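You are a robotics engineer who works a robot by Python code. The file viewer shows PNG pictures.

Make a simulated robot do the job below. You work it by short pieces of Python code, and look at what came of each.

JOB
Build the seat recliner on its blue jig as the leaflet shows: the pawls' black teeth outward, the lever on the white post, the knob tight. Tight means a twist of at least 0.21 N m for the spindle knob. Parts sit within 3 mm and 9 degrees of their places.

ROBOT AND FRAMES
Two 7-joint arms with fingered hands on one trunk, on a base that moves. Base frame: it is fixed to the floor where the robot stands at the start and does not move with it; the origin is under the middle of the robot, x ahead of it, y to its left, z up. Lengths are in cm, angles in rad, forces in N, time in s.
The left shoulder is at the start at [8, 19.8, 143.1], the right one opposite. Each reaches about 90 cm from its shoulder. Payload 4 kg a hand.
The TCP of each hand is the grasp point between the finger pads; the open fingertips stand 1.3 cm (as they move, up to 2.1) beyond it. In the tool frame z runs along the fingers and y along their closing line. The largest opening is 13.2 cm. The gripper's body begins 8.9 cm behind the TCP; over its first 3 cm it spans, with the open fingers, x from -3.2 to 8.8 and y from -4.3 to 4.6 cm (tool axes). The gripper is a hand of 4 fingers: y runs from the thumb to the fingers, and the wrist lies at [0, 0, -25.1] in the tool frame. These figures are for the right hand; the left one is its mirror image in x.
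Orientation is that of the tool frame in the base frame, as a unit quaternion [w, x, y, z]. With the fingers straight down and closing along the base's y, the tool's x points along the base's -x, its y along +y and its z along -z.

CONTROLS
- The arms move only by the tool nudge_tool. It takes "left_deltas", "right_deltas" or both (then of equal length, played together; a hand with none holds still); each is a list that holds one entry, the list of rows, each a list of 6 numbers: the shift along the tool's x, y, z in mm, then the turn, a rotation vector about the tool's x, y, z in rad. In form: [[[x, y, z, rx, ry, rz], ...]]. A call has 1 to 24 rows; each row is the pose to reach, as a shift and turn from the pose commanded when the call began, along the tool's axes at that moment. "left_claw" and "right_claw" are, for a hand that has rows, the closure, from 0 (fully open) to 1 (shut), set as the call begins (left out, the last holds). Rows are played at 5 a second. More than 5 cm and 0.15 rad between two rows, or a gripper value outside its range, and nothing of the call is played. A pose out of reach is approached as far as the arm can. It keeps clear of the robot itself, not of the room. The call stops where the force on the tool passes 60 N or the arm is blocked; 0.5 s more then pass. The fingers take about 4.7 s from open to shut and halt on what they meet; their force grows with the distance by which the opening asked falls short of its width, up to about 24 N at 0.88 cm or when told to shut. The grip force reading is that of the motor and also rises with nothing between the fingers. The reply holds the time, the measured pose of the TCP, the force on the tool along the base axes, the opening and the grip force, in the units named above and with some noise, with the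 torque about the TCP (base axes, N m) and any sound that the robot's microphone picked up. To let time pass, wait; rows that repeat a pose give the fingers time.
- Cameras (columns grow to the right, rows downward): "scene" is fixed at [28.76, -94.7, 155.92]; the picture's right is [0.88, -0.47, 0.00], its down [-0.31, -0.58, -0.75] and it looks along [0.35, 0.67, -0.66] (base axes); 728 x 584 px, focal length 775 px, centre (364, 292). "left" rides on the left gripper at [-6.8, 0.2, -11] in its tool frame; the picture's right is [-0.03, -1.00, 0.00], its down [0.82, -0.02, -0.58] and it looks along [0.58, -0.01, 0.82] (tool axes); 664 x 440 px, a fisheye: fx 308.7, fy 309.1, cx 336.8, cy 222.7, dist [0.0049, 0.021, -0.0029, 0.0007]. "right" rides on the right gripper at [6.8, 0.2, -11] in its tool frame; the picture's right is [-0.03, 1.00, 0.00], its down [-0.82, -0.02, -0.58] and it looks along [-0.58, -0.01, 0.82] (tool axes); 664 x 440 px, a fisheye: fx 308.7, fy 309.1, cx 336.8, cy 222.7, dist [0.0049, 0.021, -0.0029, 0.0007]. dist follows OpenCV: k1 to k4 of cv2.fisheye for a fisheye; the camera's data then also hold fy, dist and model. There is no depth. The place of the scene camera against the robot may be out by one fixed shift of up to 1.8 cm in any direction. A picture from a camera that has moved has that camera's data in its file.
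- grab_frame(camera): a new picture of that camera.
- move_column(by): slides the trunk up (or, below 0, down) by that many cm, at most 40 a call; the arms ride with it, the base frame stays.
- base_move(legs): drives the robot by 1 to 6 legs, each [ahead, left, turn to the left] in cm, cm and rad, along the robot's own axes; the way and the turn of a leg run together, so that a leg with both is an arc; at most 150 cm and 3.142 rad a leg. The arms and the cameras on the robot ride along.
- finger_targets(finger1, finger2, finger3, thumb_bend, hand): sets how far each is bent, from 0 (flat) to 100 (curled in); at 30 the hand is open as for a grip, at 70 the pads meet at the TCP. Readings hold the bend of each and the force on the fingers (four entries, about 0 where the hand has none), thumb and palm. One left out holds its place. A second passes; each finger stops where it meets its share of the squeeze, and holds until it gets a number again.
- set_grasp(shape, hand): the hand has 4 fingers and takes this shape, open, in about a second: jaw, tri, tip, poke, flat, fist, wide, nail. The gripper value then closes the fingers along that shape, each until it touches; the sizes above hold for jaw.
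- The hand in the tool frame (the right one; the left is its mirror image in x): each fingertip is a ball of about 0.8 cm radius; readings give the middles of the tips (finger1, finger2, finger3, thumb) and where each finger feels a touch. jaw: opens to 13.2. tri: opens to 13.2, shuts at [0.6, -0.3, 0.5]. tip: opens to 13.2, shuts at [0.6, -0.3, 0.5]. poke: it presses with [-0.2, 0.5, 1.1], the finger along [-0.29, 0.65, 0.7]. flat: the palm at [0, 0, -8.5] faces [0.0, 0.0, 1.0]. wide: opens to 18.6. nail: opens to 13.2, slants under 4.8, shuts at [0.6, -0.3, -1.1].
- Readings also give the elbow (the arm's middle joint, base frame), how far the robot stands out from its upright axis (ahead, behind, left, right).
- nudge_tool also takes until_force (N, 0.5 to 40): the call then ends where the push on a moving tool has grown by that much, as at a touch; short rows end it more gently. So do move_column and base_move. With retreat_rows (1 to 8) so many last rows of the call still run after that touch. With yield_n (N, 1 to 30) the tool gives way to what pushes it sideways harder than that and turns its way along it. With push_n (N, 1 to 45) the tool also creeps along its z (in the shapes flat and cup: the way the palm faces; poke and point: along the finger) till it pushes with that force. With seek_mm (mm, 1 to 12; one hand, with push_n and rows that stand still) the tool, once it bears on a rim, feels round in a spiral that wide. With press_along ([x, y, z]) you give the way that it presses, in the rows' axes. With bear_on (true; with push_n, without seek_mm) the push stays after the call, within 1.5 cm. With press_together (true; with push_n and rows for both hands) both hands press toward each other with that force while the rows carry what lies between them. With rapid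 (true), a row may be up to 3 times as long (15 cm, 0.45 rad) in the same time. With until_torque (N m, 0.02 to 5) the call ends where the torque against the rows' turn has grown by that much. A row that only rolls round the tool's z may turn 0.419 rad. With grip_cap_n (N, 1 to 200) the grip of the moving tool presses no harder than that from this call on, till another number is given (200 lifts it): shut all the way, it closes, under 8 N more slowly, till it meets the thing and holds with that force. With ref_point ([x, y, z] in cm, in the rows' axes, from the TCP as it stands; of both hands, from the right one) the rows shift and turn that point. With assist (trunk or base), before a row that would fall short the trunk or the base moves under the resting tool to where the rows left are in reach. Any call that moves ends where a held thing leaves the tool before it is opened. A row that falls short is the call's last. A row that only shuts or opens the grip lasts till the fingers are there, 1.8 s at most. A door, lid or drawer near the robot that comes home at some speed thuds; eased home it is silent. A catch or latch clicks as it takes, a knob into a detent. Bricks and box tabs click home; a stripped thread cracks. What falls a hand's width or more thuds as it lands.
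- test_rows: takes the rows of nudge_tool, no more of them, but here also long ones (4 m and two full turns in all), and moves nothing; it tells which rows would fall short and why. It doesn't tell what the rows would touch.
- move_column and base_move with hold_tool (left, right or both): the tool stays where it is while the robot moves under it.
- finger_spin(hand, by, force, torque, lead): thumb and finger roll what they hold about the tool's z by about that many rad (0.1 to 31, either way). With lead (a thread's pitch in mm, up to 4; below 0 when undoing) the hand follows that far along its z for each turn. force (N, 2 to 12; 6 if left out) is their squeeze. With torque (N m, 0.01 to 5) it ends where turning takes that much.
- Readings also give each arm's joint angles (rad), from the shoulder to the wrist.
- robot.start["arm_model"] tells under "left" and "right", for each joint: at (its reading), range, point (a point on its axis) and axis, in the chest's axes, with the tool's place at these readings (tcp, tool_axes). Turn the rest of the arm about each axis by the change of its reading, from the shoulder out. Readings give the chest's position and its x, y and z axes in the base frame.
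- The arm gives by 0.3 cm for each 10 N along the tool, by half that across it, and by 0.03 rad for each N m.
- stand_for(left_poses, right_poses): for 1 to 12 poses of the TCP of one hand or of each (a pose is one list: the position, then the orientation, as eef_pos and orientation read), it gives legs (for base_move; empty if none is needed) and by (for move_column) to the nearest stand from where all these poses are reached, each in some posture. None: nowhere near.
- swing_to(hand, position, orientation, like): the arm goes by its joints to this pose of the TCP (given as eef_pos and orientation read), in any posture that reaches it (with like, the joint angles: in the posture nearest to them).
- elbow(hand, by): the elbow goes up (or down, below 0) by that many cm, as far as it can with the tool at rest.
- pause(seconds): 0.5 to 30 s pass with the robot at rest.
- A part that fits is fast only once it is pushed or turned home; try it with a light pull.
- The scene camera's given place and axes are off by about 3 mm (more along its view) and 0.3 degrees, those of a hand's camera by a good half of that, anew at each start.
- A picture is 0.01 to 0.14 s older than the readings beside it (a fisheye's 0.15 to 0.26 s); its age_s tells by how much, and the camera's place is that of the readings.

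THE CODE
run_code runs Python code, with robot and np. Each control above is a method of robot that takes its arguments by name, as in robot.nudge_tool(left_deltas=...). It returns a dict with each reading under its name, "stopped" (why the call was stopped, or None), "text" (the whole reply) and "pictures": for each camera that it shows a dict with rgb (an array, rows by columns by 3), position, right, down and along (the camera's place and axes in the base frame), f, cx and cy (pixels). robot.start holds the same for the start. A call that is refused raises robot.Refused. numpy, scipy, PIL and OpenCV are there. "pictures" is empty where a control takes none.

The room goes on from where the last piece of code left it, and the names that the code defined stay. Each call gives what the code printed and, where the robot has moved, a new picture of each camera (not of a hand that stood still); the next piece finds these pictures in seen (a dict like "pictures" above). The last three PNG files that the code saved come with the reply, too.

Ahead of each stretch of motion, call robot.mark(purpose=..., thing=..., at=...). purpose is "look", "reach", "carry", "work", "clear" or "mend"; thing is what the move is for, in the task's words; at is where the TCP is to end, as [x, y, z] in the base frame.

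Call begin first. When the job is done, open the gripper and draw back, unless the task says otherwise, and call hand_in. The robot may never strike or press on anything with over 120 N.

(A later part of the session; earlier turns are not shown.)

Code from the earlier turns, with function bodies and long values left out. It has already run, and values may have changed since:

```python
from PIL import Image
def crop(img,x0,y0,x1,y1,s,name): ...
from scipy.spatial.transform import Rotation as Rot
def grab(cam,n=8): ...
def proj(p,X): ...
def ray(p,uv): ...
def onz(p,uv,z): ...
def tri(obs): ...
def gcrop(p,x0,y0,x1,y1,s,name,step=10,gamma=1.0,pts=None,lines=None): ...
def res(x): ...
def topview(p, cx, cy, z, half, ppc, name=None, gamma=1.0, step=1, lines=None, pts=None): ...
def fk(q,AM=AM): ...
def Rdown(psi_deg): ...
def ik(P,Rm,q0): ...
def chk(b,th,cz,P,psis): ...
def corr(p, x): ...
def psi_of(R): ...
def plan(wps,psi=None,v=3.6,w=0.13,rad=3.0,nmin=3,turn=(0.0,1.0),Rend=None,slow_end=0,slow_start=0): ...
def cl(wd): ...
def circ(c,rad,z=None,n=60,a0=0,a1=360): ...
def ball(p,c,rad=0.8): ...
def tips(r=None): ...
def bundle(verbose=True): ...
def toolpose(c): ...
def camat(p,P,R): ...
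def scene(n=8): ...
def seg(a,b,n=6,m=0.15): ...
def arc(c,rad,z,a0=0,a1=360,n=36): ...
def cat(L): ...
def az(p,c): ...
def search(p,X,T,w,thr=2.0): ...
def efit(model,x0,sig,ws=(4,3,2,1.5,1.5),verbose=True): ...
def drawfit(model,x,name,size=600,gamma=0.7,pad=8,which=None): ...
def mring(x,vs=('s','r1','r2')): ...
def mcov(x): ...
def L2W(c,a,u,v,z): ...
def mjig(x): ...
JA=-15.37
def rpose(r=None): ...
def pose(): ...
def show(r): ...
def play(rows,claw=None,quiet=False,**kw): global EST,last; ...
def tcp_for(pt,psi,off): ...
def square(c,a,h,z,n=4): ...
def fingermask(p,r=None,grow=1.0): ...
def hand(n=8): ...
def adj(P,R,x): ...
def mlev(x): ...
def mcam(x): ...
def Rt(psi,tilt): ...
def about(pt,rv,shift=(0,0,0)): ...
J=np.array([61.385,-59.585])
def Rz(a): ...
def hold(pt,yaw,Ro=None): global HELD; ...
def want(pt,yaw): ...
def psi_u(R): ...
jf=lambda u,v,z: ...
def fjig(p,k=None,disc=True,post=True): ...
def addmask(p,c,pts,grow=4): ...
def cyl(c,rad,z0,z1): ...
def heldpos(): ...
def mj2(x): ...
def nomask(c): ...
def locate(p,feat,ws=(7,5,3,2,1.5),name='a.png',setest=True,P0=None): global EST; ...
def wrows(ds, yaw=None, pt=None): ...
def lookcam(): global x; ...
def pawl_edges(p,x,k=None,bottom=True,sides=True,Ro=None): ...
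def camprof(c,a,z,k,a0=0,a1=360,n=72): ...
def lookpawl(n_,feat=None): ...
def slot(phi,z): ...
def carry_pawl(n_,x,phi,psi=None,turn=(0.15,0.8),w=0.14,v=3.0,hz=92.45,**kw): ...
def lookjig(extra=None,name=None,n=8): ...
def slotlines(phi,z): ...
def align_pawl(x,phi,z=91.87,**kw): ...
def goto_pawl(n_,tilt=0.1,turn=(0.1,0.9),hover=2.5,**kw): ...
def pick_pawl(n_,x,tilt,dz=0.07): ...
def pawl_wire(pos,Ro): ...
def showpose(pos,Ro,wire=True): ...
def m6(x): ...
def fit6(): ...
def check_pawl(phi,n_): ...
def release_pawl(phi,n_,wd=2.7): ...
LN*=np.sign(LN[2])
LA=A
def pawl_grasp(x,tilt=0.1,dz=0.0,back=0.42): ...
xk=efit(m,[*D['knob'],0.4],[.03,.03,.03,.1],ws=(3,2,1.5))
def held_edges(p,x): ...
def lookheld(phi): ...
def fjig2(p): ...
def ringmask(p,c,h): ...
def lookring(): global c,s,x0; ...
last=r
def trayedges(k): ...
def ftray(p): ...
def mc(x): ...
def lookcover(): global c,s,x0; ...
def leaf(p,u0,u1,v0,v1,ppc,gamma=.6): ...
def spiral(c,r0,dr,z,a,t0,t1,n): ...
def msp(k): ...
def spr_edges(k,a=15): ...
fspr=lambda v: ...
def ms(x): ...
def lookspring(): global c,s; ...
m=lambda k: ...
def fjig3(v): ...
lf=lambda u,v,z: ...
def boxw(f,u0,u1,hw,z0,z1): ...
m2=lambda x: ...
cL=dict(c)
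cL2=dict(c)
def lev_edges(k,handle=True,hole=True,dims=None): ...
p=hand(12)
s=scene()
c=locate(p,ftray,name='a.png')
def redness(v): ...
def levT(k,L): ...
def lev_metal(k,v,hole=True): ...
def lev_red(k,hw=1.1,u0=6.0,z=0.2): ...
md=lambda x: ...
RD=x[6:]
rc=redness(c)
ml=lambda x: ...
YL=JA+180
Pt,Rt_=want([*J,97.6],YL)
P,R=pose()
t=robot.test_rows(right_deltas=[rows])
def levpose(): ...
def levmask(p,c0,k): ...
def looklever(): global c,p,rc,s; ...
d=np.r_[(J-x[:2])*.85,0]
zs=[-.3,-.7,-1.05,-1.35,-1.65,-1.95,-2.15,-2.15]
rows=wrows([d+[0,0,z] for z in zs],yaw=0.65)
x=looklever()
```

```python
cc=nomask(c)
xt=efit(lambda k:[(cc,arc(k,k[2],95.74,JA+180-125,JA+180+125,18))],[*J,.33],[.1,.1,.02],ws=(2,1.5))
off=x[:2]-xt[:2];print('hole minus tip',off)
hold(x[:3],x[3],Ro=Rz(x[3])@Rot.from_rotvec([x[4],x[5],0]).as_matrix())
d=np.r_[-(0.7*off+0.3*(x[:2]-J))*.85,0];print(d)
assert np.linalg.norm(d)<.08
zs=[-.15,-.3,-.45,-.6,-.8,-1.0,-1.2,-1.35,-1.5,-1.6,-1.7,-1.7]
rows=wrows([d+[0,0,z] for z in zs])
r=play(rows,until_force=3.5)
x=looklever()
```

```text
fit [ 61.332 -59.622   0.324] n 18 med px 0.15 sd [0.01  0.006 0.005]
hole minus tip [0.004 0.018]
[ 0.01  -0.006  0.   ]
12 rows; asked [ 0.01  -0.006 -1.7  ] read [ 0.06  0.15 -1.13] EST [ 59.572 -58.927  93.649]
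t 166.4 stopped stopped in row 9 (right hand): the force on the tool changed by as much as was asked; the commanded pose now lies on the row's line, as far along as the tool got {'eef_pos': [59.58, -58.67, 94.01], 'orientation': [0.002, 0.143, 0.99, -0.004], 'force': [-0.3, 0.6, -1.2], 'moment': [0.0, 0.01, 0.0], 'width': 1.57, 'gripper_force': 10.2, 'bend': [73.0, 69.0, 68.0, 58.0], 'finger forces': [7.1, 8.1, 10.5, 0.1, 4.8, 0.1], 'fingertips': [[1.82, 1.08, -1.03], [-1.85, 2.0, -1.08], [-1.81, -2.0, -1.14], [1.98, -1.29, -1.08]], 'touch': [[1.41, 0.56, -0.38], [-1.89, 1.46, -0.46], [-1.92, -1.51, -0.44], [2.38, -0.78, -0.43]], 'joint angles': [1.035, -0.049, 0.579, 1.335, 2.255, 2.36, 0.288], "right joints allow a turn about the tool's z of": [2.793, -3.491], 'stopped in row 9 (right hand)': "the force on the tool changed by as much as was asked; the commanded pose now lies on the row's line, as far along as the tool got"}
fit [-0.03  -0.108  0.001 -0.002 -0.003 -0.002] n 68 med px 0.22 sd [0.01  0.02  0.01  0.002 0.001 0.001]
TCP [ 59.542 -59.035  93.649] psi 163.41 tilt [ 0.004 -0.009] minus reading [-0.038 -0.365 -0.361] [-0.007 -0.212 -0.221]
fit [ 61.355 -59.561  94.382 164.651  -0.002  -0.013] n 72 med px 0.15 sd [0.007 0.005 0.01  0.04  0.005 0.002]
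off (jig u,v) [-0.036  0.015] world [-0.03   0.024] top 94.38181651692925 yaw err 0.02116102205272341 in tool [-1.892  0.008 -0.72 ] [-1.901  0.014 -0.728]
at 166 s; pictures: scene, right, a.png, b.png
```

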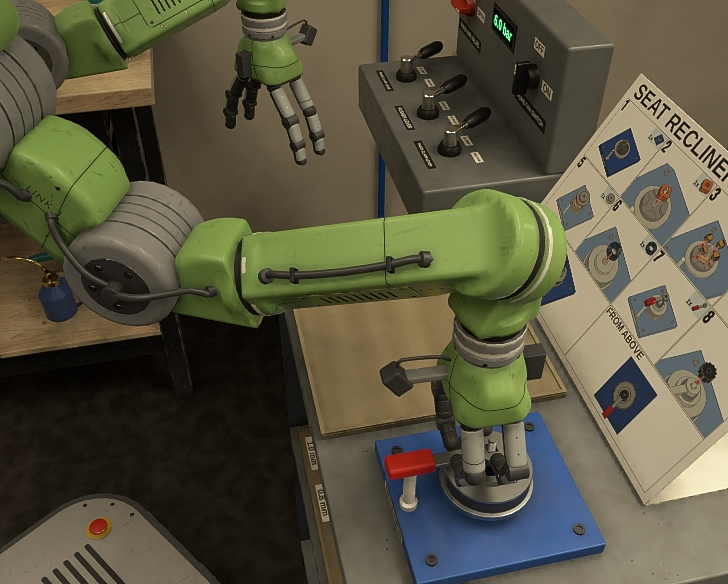

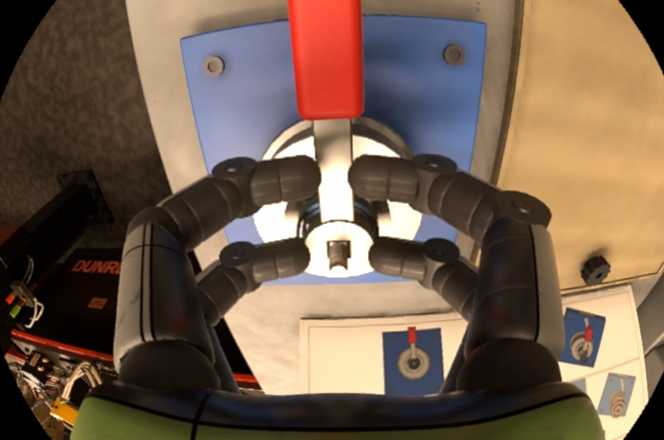

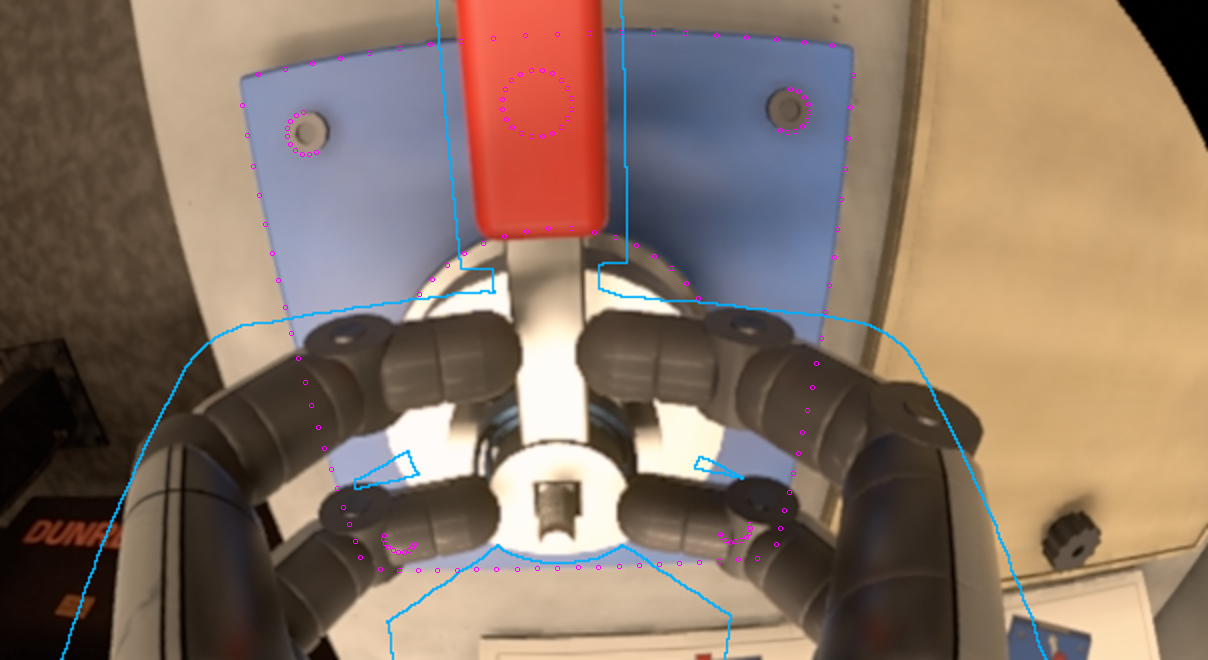

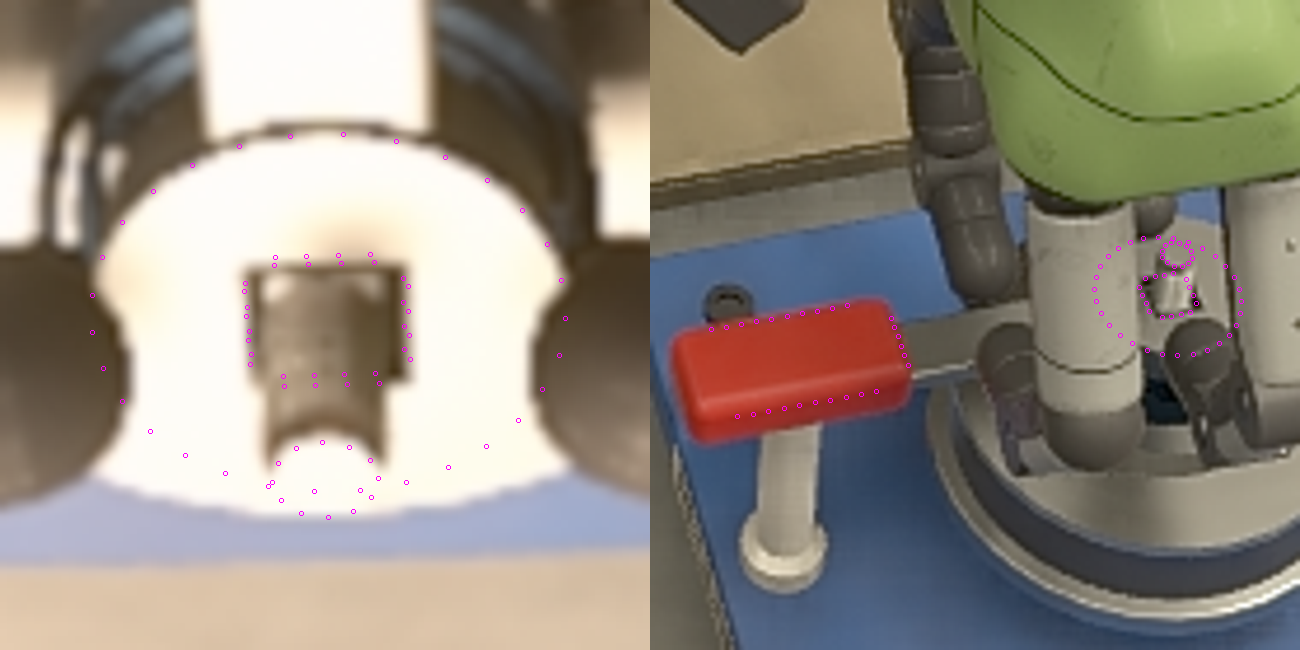

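```python
xlev=x.copy()
ims=[np.array(topview(nomask(v),xk[0],xk[1],xk[2],2.6,120,gamma=.7)) for v in (cL,cL2)]
Image.fromarray(np.concatenate(ims,1)).save('a.png')
def knob_edges(k,z=None,a0=None,a1=None,hole=True):
    # x,y,ztop,phase,lobe-centre radius,lobe radius
    z=k[2] if z is None else z;L=[]
    for i in range(12):
        a=k[3]+30*i
        if a0 is not None and (a-a0)%360>(a1-a0): continue
        L.append(arc([k[0]+k[4]*np.cos(np.radians(a)),k[1]+k[4]*np.sin(np.radians(a))],k[5],z,a-60,a+60,5))
    if hole: L.append(arc(k,.41,k[2],n=20))
    return cat(L)
best=[]
for ph in range(0,30,5):
    mk=lambda x:[(nomask(v),knob_edges(x)) for v in (cL,cL2)]
    x=efit(mk,[*xk[:3],ph,1.45,.25],[.05,.05,.05,5,.1,.05],ws=(3,2,1.5))
```

```text
fit [ 78.023 -37.551  88.564   0.318   1.358   0.239] n 159 med px 0.15 sd [0.012 0.008 0.02  0.146 0.013 0.011]
fit [ 78.022 -37.55   88.564   0.338   1.366   0.231] n 159 med px 0.14 sd [0.012 0.008 0.02  0.146 0.013 0.011]
fit [ 78.023 -37.549  88.571  14.354   1.579   0.212] n 70 med px 0.14 sd [0.017 0.011 0.027 0.386 0.03  0.025]
fit [ 78.023 -37.549  88.579  12.416   1.566   0.247] n 74 med px 0.15 sd [0.017 0.011 0.027 0.393 0.031 0.027]
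fit [ 78.021 -37.551  88.572  29.106   1.229   0.342] n 112 med px 0.2 sd [0.015 0.01  0.024 0.604 0.032 0.031]
fit [ 78.022 -37.55   88.565  30.419   1.39    0.206] n 160 med px 0.15 sd [0.013 0.008 0.02  0.144 0.013 0.011]
at 166 s; pictures: a.png
```

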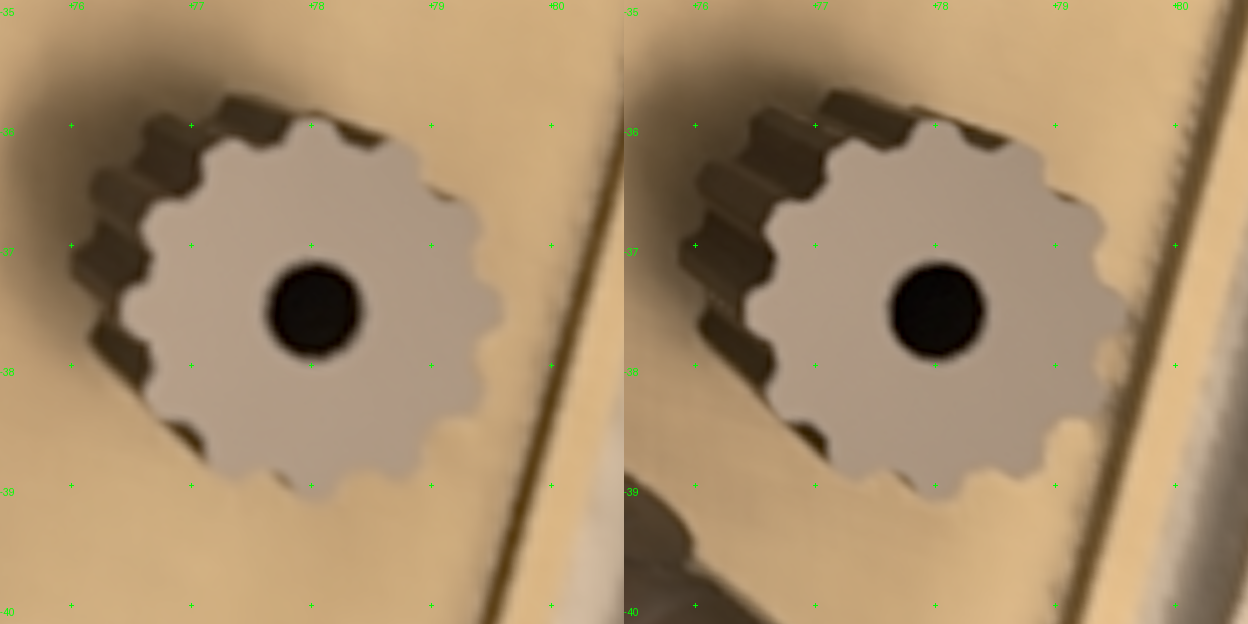

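```python
XK=efit(mk,[*xk[:3],0,1.37,.23],[.05,.05,.05,5,.1,.05],ws=(3,2,1.5))
zb=efit(lambda z:[(nomask(v),knob_edges(XK,z[0],110,190,False)) for v in (cL,cL2)],[87.2],[.3],ws=(3,2,1.5))
r=play(wrows([[0,0,-.08],[0,0,-.16],[0,0,-.2],[0,0,-.2]]))
x=looklever()
```

```text
fit [ 78.022 -37.55   88.564   0.319   1.358   0.238] n 159 med px 0.15 sd [0.012 0.008 0.02  0.146 0.013 0.011]
fit [87.294] n 30 med px 0.12 sd [0.009]
4 rows; asked [ 0.   0.  -0.2] read [-0.01 -0.05 -0.04] EST [ 59.542 -59.035  93.449]
t 167.3 stopped None {'eef_pos': [59.57, -58.72, 93.97], 'orientation': [0.002, 0.143, 0.99, -0.004], 'force': [-1.8, 0.5, 0.3], 'moment': [-0.04, -0.04, 0.0], 'width': 1.57, 'gripper_force': 10.7, 'bend': [73.0, 69.0, 69.0, 58.0], 'finger forces': [7.2, 8.4, 10.6, 0.0, 4.7, 0.0], 'fingertips': [[1.82, 1.08, -1.03], [-1.85, 2.0, -1.08], [-1.81, -2.0, -1.14], [1.98, -1.29, -1.08]], 'touch': [[1.36, 0.56, -0.45], [-1.78, 1.46, -0.54], [-1.93, -1.5, -0.44], [2.42, -0.71, -0.42]], 'joint angles': [1.035, -0.045, 0.576, 1.333, 2.258, 2.356, 0.29], "right joints allow a turn about the tool's z of": [2.793, -3.491]}
fit [-0.015 -0.117  0.317  0.004 -0.004 -0.003] n 69 med px 0.25 sd [0.012 0.022 0.01  0.002 0.001 0.001]
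TCP [ 59.527 -59.152  93.766] psi 163.43 tilt [ 0.006 -0.004] minus reading [-0.043 -0.432 -0.204] [-0.017 -0.271 -0.068]
fit [ 61.342 -59.676  94.502 164.722  -0.009  -0.013] n 68 med px 0.16 sd [0.007 0.005 0.01  0.042 0.005 0.002]
off (jig u,v) [-0.017 -0.1  ] world [-0.043 -0.091] top 94.50233447727823 yaw err 0.0917106690525884 in tool [-1.894  0.014 -0.724] [-1.901  0.014 -0.728]
at 167 s; pictures: scene, a.png, b.png
```

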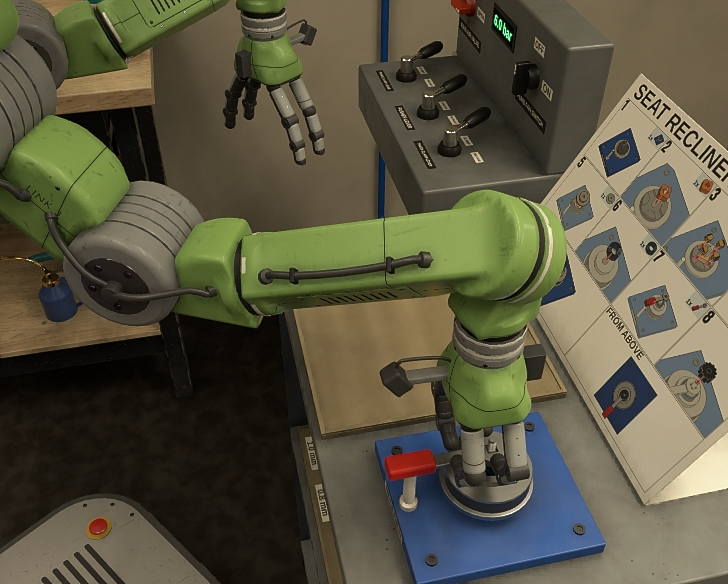

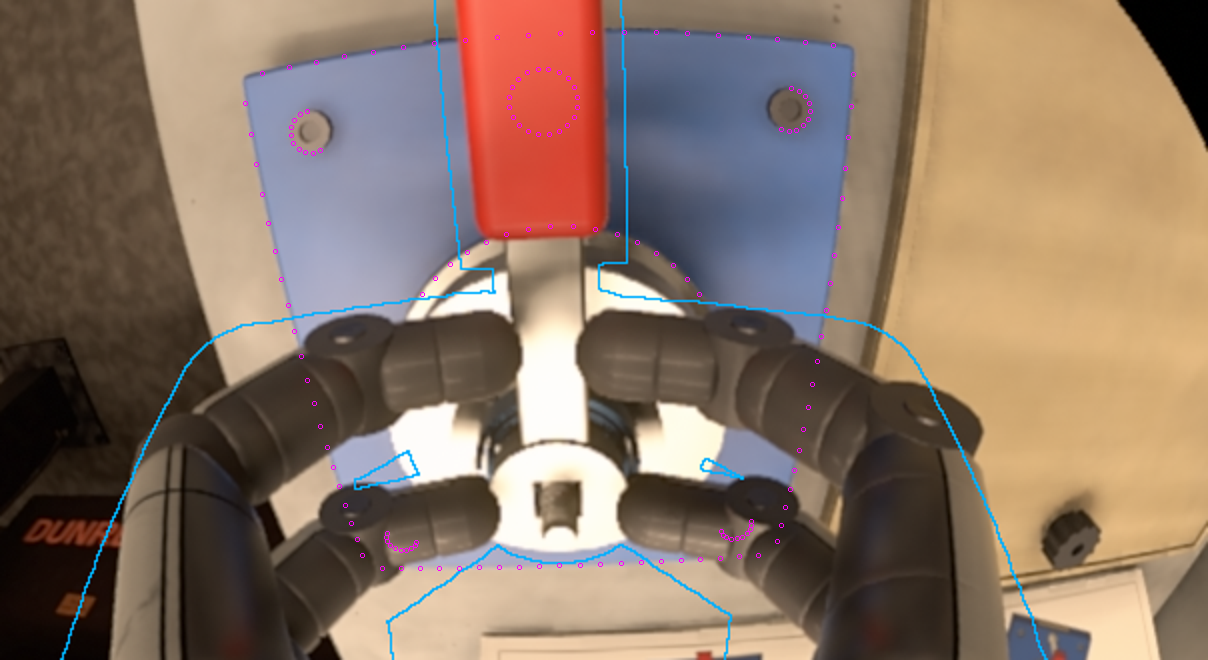

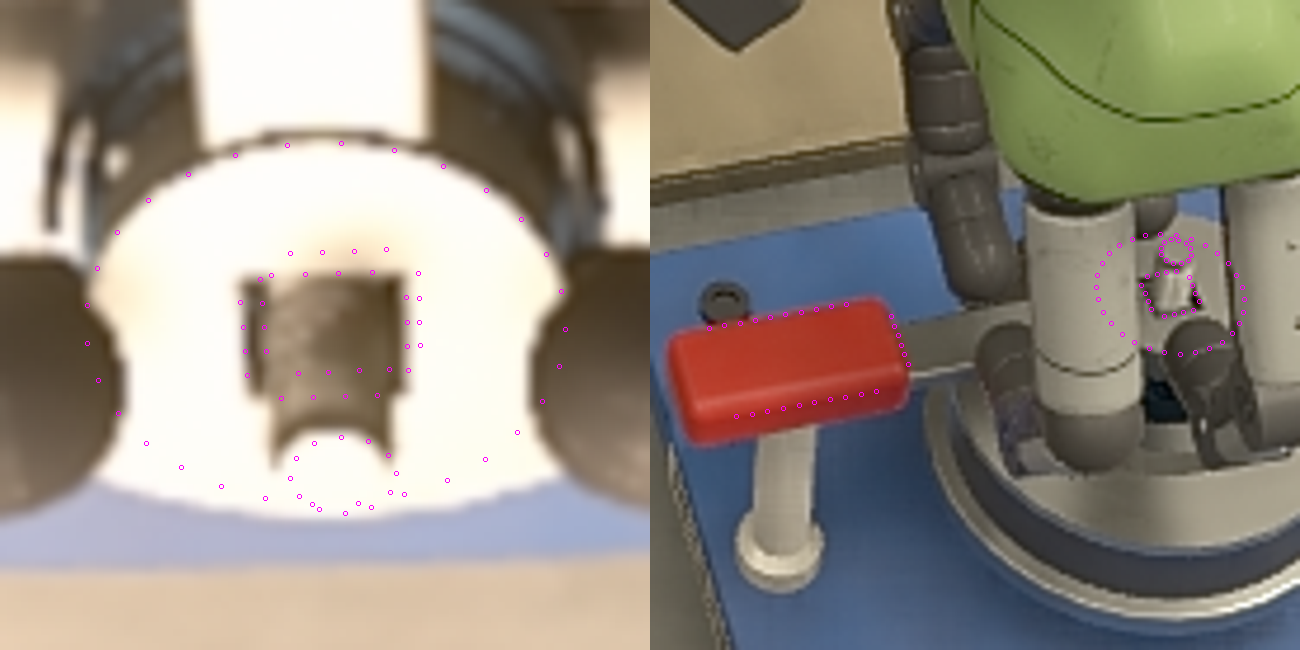

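```python
r=play(wrows([[0.01,0.02,-.12],[0.02,0.03,-.24],[0.02,0.03,-.33],[0.02,0.03,-.33],[0.02,0.03,-.33]]))
x=looklever()
```

```text
5 rows; asked [ 0.02  0.03 -0.33] read [ 0.01 -0.09 -0.06] EST [ 59.547 -59.122  93.436]
t 168.4 stopped None {'left_mean force': [0.1, -0.11, 0.24], 'eef_pos': [59.58, -58.81, 93.91], 'orientation': [0.003, 0.143, 0.99, -0.005], 'force': [-3.3, -0.1, 4.8], 'mean force': [-2.33, -0.15, 5.61], 'moment': [0.01, -0.05, 0.01], 'width': 1.57, 'gripper_force': 10.2, 'bend': [73.0, 69.0, 69.0, 57.0], 'finger forces': [7.5, 9.3, 11.8, 0.0, 6.0, 0.1], 'fingertips': [[1.82, 1.08, -1.03], [-1.81, 2.07, -1.28], [-1.81, -2.0, -1.14], [1.98, -1.29, -1.08]], 'touch': [[1.37, 0.56, -0.37], [-1.83, 1.52, -0.52], [-1.89, -1.47, -0.41], [2.39, -0.79, -0.33]], 'joint angles': [1.033, -0.044, 0.569, 1.335, 2.265, 2.346, 0.297], "right joints allow a turn about the tool's z of": [2.793, -3.491]}
fit [-0.012  0.033  0.177 -0.002 -0.004 -0.002] n 69 med px 0.27 sd [0.01  0.02  0.009 0.002 0.001 0.001]
TCP [ 59.535 -59.089  93.613] psi 163.42 tilt [ 0.008 -0.012] minus reading [-0.045 -0.279 -0.297] [-0.103 -0.207 -0.277]
fit [ 61.348 -59.617  94.362 164.662  -0.     -0.008] n 71 med px 0.14 sd [0.007 0.005 0.009 0.041 0.005 0.002]
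off (jig u,v) [-0.027 -0.041] world [-0.037 -0.032] top 94.36170007737634 yaw err 0.03210687932832457 in tool [-1.897  0.005 -0.727] [-1.901  0.014 -0.728]
at 168 s; pictures: scene, a.png, b.png
```

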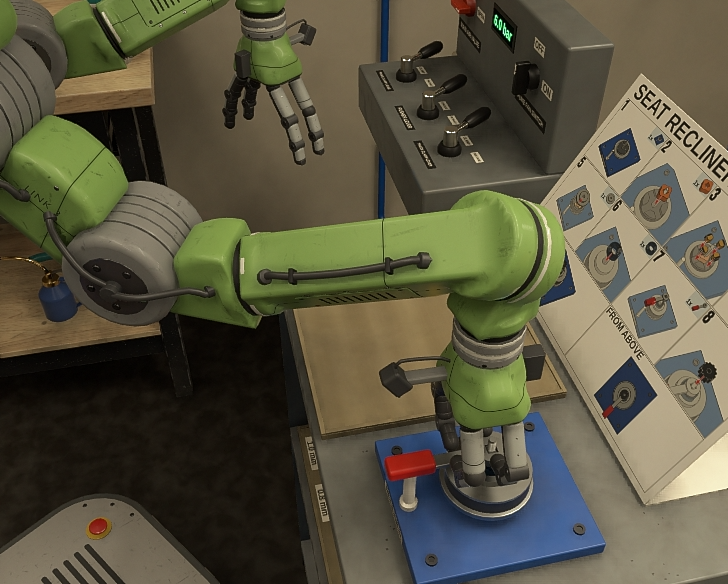

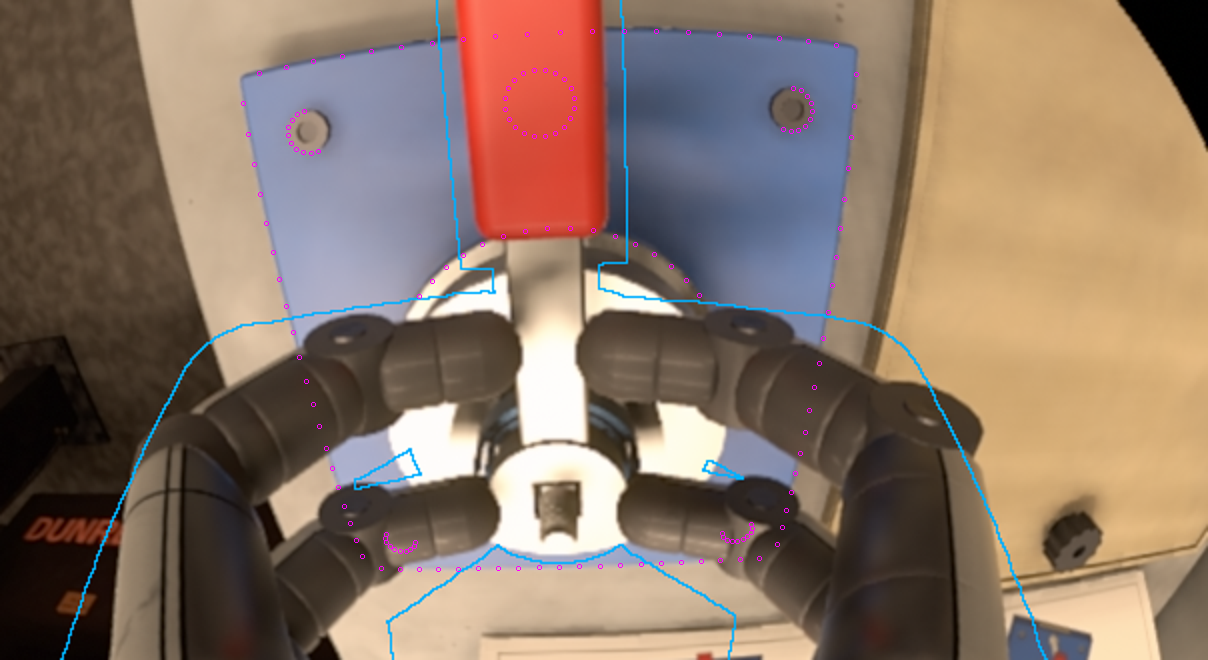

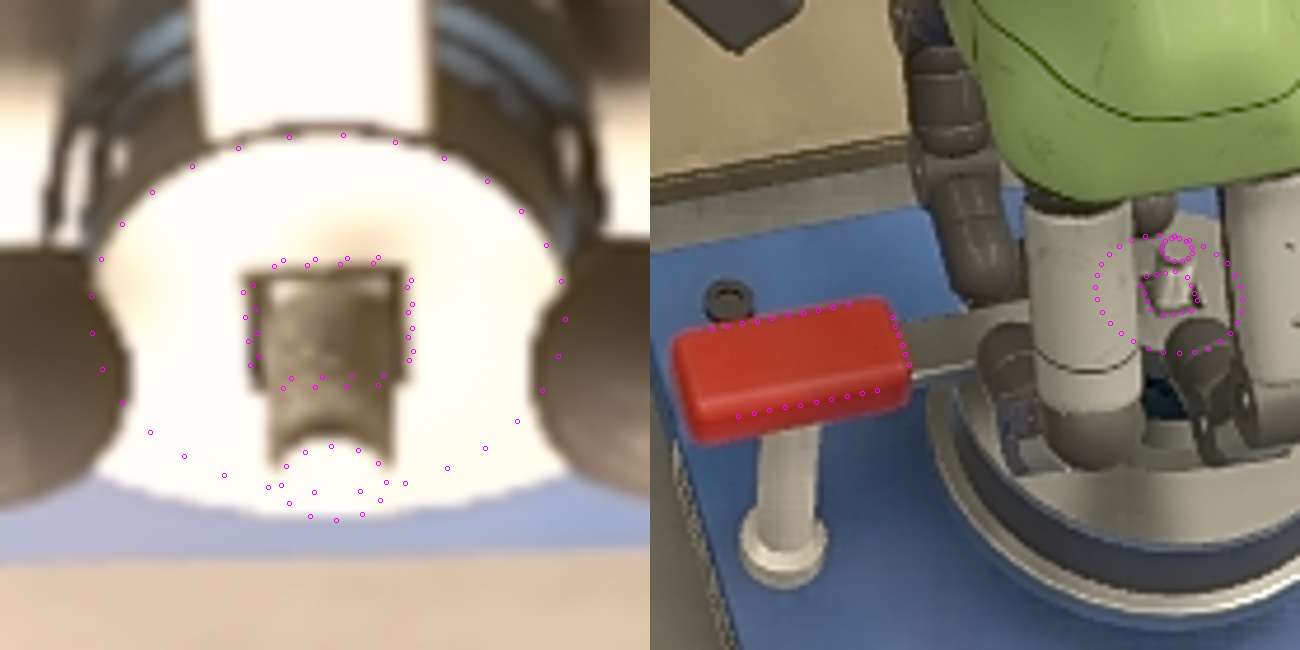

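```python
P,R=pose()
up=plan([[P[0],P[1],97.3]],v=2.0,slow_start=0.6)
robot.mark(purpose='clear',thing='lever',at=[P[0],P[1],97.3])
r=play([[0,0,-.8,0,0,0],[0,0,-1.4,0,0,0],[0,0,-1.6,0,0,0],[0,0,-1.8,0,0,0]]+up[1:],claw=cl(3.6))
GK=np.r_[XK[:2],86.87];PK=195.3
if not r['stopped']:
    P,R=pose()
    rows=plan([[P[0]+3,P[1]+4.5,98.2],[GK[0]-2.2,GK[1]-2.2,96.0],[GK[0],GK[1],90.3]],psi=PK,Rend=Rdown(PK),rad=4);rows.append(rows[-1])
    t=robot.test_rows(right_deltas=[rows]);print(len(rows),t['text'])
    # clearance of the hand to the leaflet
    body=np.array([[a*2.8,b*7.0,z] for a in(-1,1) for b in(-1,1) for z in(-3,-6)]+[[a,b*4.8,z] for a in(-6.5,9.5) for b in(-1,1) for z in(-9,-14)]+[[a*7,b*7,-22] for a in(-1,1) for b in(-1,1)])
    for q in rows+[np.r_[R.T@(GK-P)*10,rows[-1][3:]]]:
        Rq=R@Rot.from_rotvec(q[3:]).as_matrix();Pq=P+R@np.array(q[:3])/10
        print(Pq,round(((body@Rq.T+Pq-LA)@LN).min(),1))
s=scene();gcrop(s,375,410,545,530,7,'b.png',step=0,gamma=.7)
```

```text
9 rows; asked [-0.     0.     3.687] read [0.07 0.06 3.32] EST [ 59.535 -59.089  97.3  ]
t 172.8 stopped None {'eef_pos': [59.65, -58.75, 97.23], 'orientation': [0.0, 0.143, 0.99, 0.0], 'force': [0.1, 0.4, -0.3], 'moment': [0.01, 0.0, -0.02], 'width': 3.6, 'gripper_force': 0.1, 'bend': [64.0, 63.0, 63.0, 49.0], 'finger forces': [0.0, 0.0, 0.1, 0.1, 0.0, 0.1], 'fingertips': [[1.7, 2.62, -1.07], [-1.83, 2.66, -1.04], [-1.85, -2.68, -1.07], [1.85, -2.58, -1.12]], 'joint angles': [1.037, -0.072, 0.693, 1.318, 2.149, 2.515, 0.173], "right joints allow a turn about the tool's z of": [2.967, -3.491]}
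12 every row is in reach
right fingertips at the last pose, as now bent (base frame): [[75.5, -35.0, 91.4], [78.9, -34.0, 91.4], [80.4, -39.1, 91.4], [76.8, -40.0, 91.4]]
[ 59.979 -58.423  97.433] 19.8
[ 61.316 -56.426  97.824] 19.3
[ 63.464 -53.624  97.959] 18.0
[ 65.801 -50.942  97.659] 16.2
[ 68.169 -48.298  97.267] 14.2
[ 70.536 -45.653  96.875] 12.1
[ 72.904 -43.009  96.483] 10.2
[ 75.206 -40.464  95.58 ] 8.0
[ 76.922 -38.651  93.149] 5.5
[ 77.748 -37.825  91.012] 3.8
[ 78.022 -37.55   90.3  ] 3.3
[ 78.022 -37.55   90.3  ] 3.3
[ 78.022 -37.55   86.87 ] 1.6
at 173 s; pictures: scene, right, left, b.png
```

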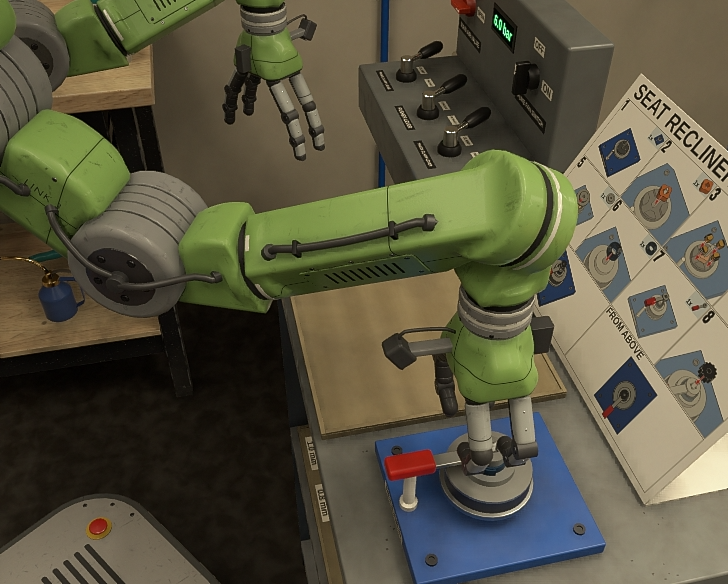

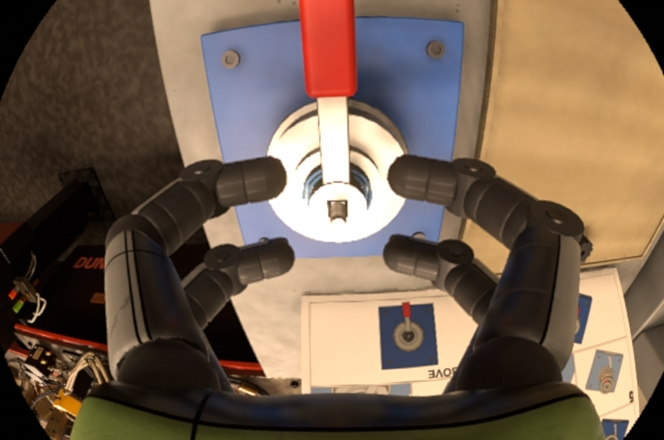

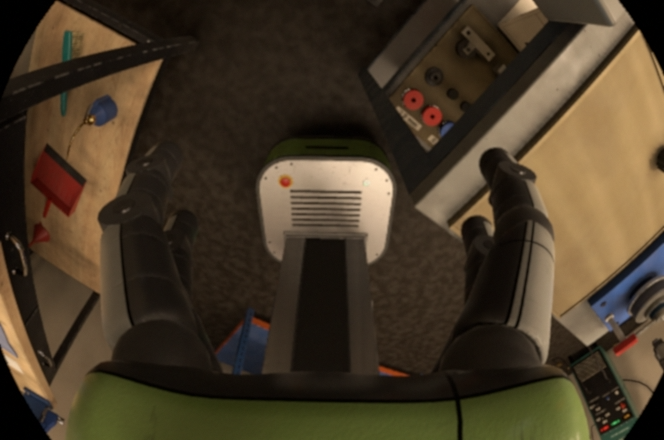

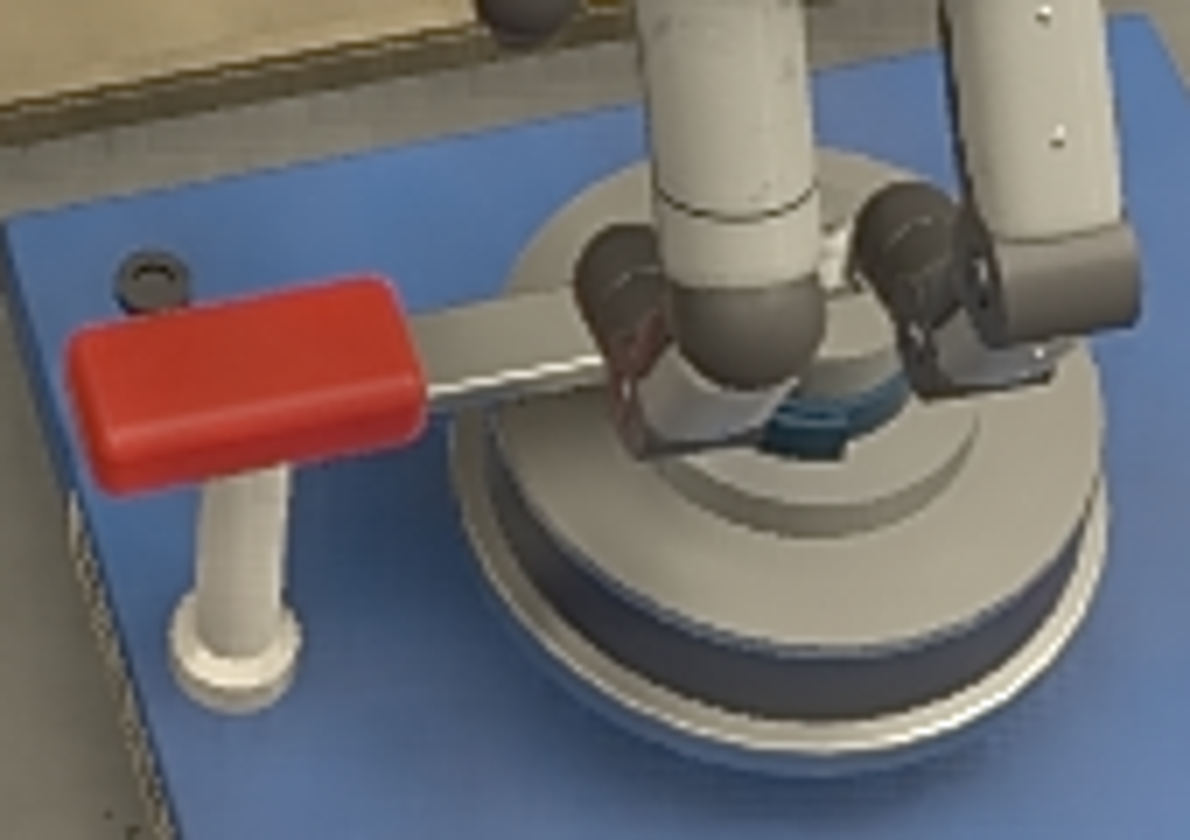

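```python
print(last['text'])
p=hand(12);s=scene();fm=p['mask'].copy();P0=rpose()[0]+[0,-.3,-.3];c0=camat(p,P0,pose()[1]);levmask(p,c0,x);addmask(p,c0,cyl(J,3.9,91.5,91.7),0)
c=locate(p,fjig3,name='a.png',P0=P0);c['mask']=fm;addmask(c,c,cyl(J,.4,94.4,95.8),1);rc=redness(c)
m=lambda x:[(c,lev_metal(x,c)),(rc,lev_red(x,*RD))]
xlev=efit(m,[*J,94.36,YL,0,0],[.03,.03,.1,1,.01,.02],ws=(3,2,1.5))
```

```text
time_s: 172.8
left_eef_pos: [63.83, -0.32, 99.25]
left_orientation: [-0.001, -0.172, 0.985, 0.002]
left_force: [-0.1, -0.3, -0.7]
left_moment: [-0.01, -0.01, 0.02]
left_width: 13.18
left_gripper_force: 0.1
left_shape: jaw
left_bend: [30.0, 30.0, 30.0, 30.0]
left_finger forces: [0.1, 0.0, 0.1, 0.0, 0.0, 0.0]
left_fingertips: [[-1.82, 7.44, 0.56], [1.79, 7.42, 0.56], [1.84, -7.42, 0.56], [-1.81, -7.39, 0.39]]
left_joint angles: [-0.449, 0.485, 0.096, 1.375, 2.107, 2.564, -2.155]
left_elbow: [34.13, 2.86, 116.32]
right_eef_pos: [59.65, -58.75, 97.23]
right_orientation: [0.0, 0.143, 0.99, 0.0]
right_force: [0.1, 0.4, -0.3]
right_moment: [0.01, 0.0, -0.02]
right_width: 3.6
right_gripper_force: 0.1
right_shape: nail
right_bend: [64.0, 63.0, 63.0, 49.0]
right_finger forces: [0.0, 0.0, 0.1, 0.1, 0.0, 0.1]
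right_fingertips: [[1.7, 2.62, -1.07], [-1.83, 2.66, -1.04], [-1.85, -2.68, -1.07], [1.85, -2.58, -1.12]]
right_joint angles: [1.037, -0.072, 0.693, 1.318, 2.149, 2.515, 0.173]
right_elbow: [36.18, -39.56, 115.06]
right joints allow a turn about the tool's z of: [2.967, -3.491]
trunk travel left (down, up): [-84.2, -0.2]
robot x, y, heading: [13.52, -16.5, 0.347]
stands out: [62.5, 27.5, 28.6, 63.1]
chest position: [13.66, -16.65, 143.29]
chest axes: [[0.9409, 0.3387, -0.002], [-0.3387, 0.9409, 0.0015], [0.0024, -0.0007, 1.0]]
fit [-0.041  0.022 -0.079 -0.003 -0.003  0.001] n 75 med px 0.19 sd [0.016 0.027 0.012 0.002 0.002 0.001]
TCP [ 59.609 -59.028  96.851] psi 163.5 tilt [ 0.004 -0.001] minus reading [-0.041 -0.278 -0.379] [-0.056 -0.147 -0.311]
fit [ 61.367 -59.589  94.335 164.704   0.008   0.001] n 93 med px 0.23 sd [0.01  0.005 0.024 0.043 0.008 0.005]
at 173 s; pictures: a.png
```

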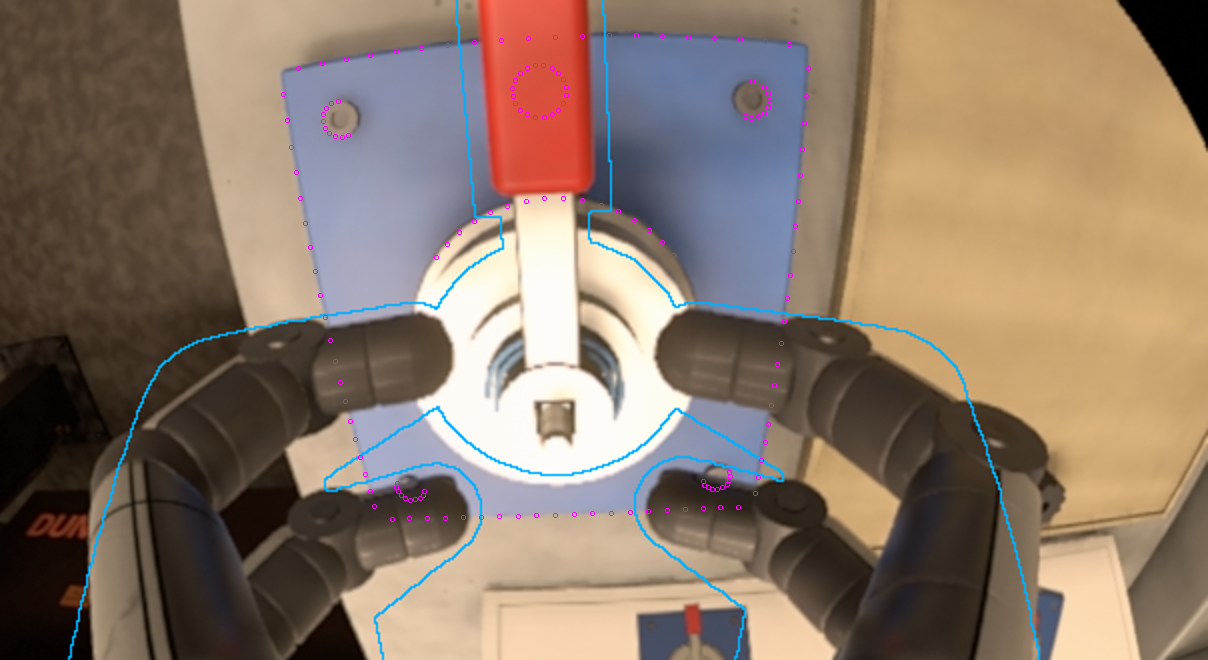

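```python
P,R=pose()
rows=plan([[P[0]+3,P[1]+4.5,98.2],[GK[0]-2.4,GK[1]-2.2,96.0],[GK[0]-.1,GK[1],90.3]],psi=PK,Rend=Rdown(PK),rad=4);rows.append(rows[-1])
t=robot.test_rows(right_deltas=[rows]);print(len(rows),t['text'])
robot.mark(purpose='reach',thing='knob',at=GK.tolist())
r=play(rows,claw=cl(2.8))
p=hand(12);s=scene()
def ftrayk(v): return cat([ftray(v),knob_edges(XK,hole=False)])
xk[:3]=XK[:3]
c=locate(p,ftrayk,name='a.png')
P,R=pose();print('knob in tool',R.T@(XK[:3]-P))
```

```text
12 every row is in reach
right fingertips at the last pose, as now bent (base frame): [[75.3, -35.1, 91.9], [78.8, -34.1, 91.8], [80.2, -39.2, 91.8], [76.6, -40.1, 91.8]]
12 rows; asked [18.313 21.477 -6.551] read [18.07 21.68 -6.61] EST [ 77.922 -37.55   90.3  ]
t 175.4 stopped None {'eef_pos': [77.72, -37.07, 90.62], 'orientation': [-0.005, -0.136, 0.991, 0.002], 'force': [-0.7, -0.5, -0.6], 'moment': [-0.01, 0.0, -0.01], 'width': 2.78, 'gripper_force': 0.0, 'bend': [67.0, 67.0, 67.0, 51.0], 'finger forces': [0.0, 0.0, 0.1, 0.1, 0.1, 0.0], 'fingertips': [[1.76, 2.17, -1.08], [-1.77, 2.24, -1.06], [-1.78, -2.26, -1.09], [1.86, -2.19, -1.08]], 'joint angles': [0.438, 0.393, 0.279, 0.99, 2.45, 2.056, 0.515], "right joints allow a turn about the tool's z of": [2.443, -3.665]}
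fit [-0.166  0.311  0.547 -0.015  0.016 -0.02 ] n 98 med px 0.28 sd [0.012 0.006 0.014 0.001 0.002 0.001]
TCP [ 77.756 -37.24   90.847] psi 194.49 tilt [-0.029 -0.014] minus reading [ 0.036 -0.17   0.227] [-0.164 -0.108  0.254]
knob in tool [-0.253 -0.353  2.279]
at 175 s; pictures: scene, right, a.png
```

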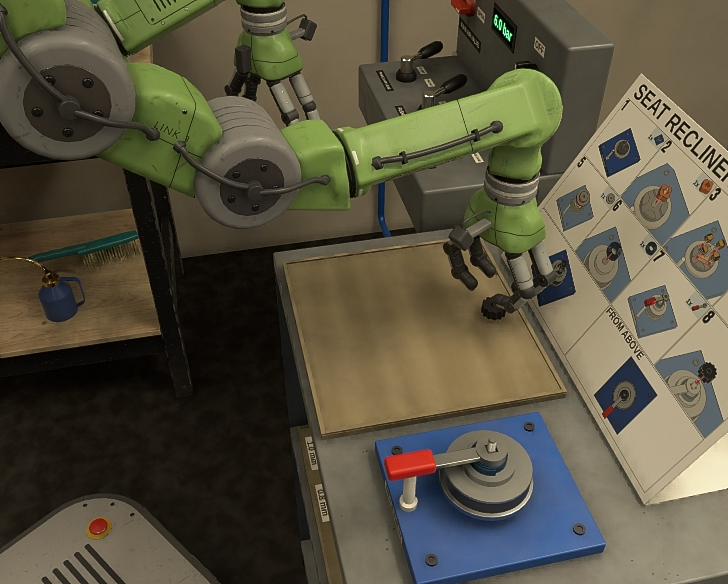

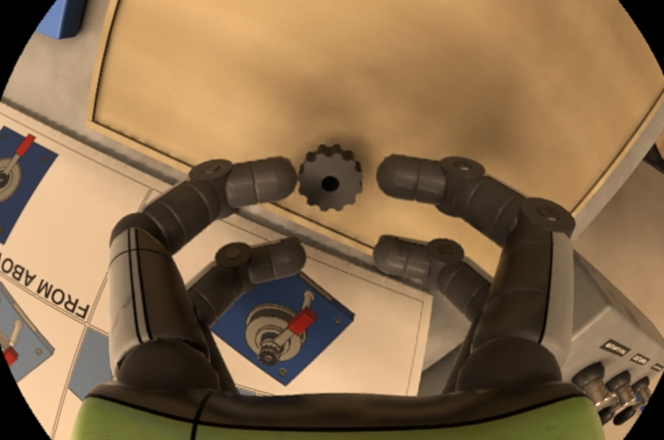

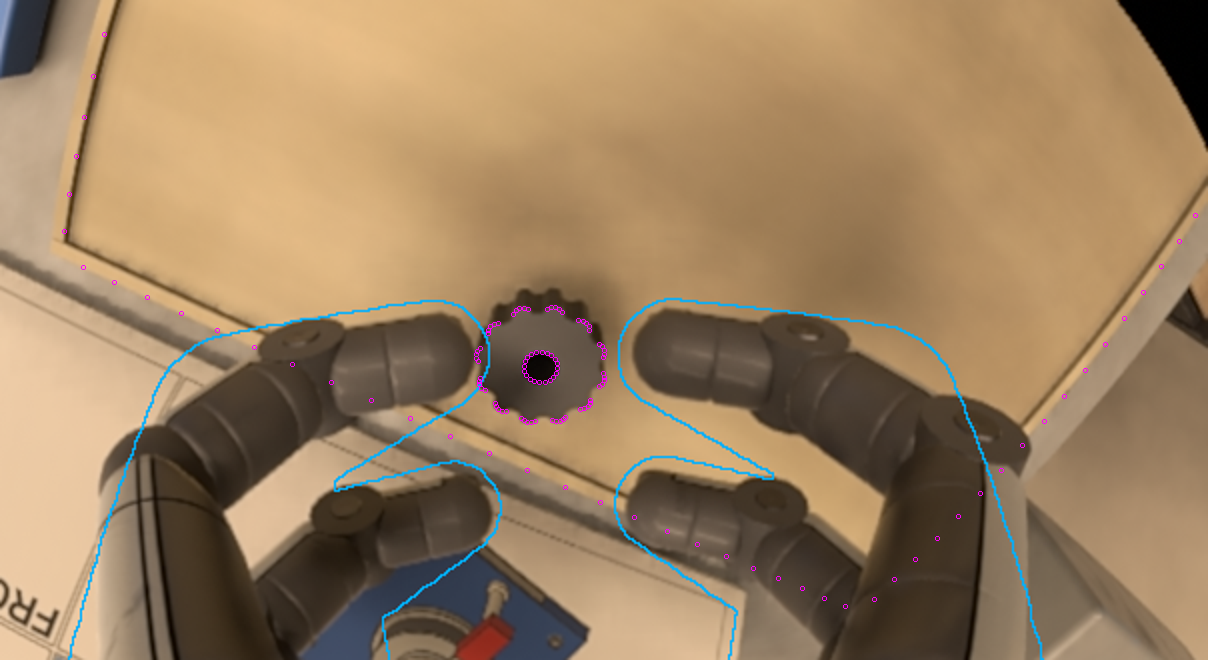

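```python
for dz in(-.5,-.3):
    c=locate(p,ftrayk,name='a.png',P0=rpose()[0]+[0.1,-.2,dz],ws=(5,3,2,1.5))
P,R=pose();print('knob in tool',R.T@(XK[:3]-P))
gcrop(s,375,410,545,530,7,'b.png',step=0,gamma=.7)
gcrop(s,465,270,535,335,13,'c.png',step=0,gamma=.5)
```

```text
fit [ 0.017  0.03   0.478 -0.003 -0.002 -0.01 ] n 90 med px 0.11 sd [0.012 0.008 0.023 0.002 0.002 0.002]
TCP [ 77.837 -37.24   90.598] psi 195.08 tilt [-0.011 -0.002] minus reading [ 0.117 -0.17  -0.022] [-0.083 -0.109  0.004]
fit [-0.008  0.005  0.345  0.004  0.001 -0.006] n 98 med px 0.11 sd [0.01  0.005 0.012 0.001 0.002 0.001]
TCP [ 77.812 -37.265  90.665] psi 195.29 tilt [-0.015  0.005] minus reading [ 0.092 -0.195  0.045] [-0.108 -0.134  0.071]
knob in tool [-0.155 -0.348  2.096]
at 175 s; pictures: a.png, b.png, c.png
```

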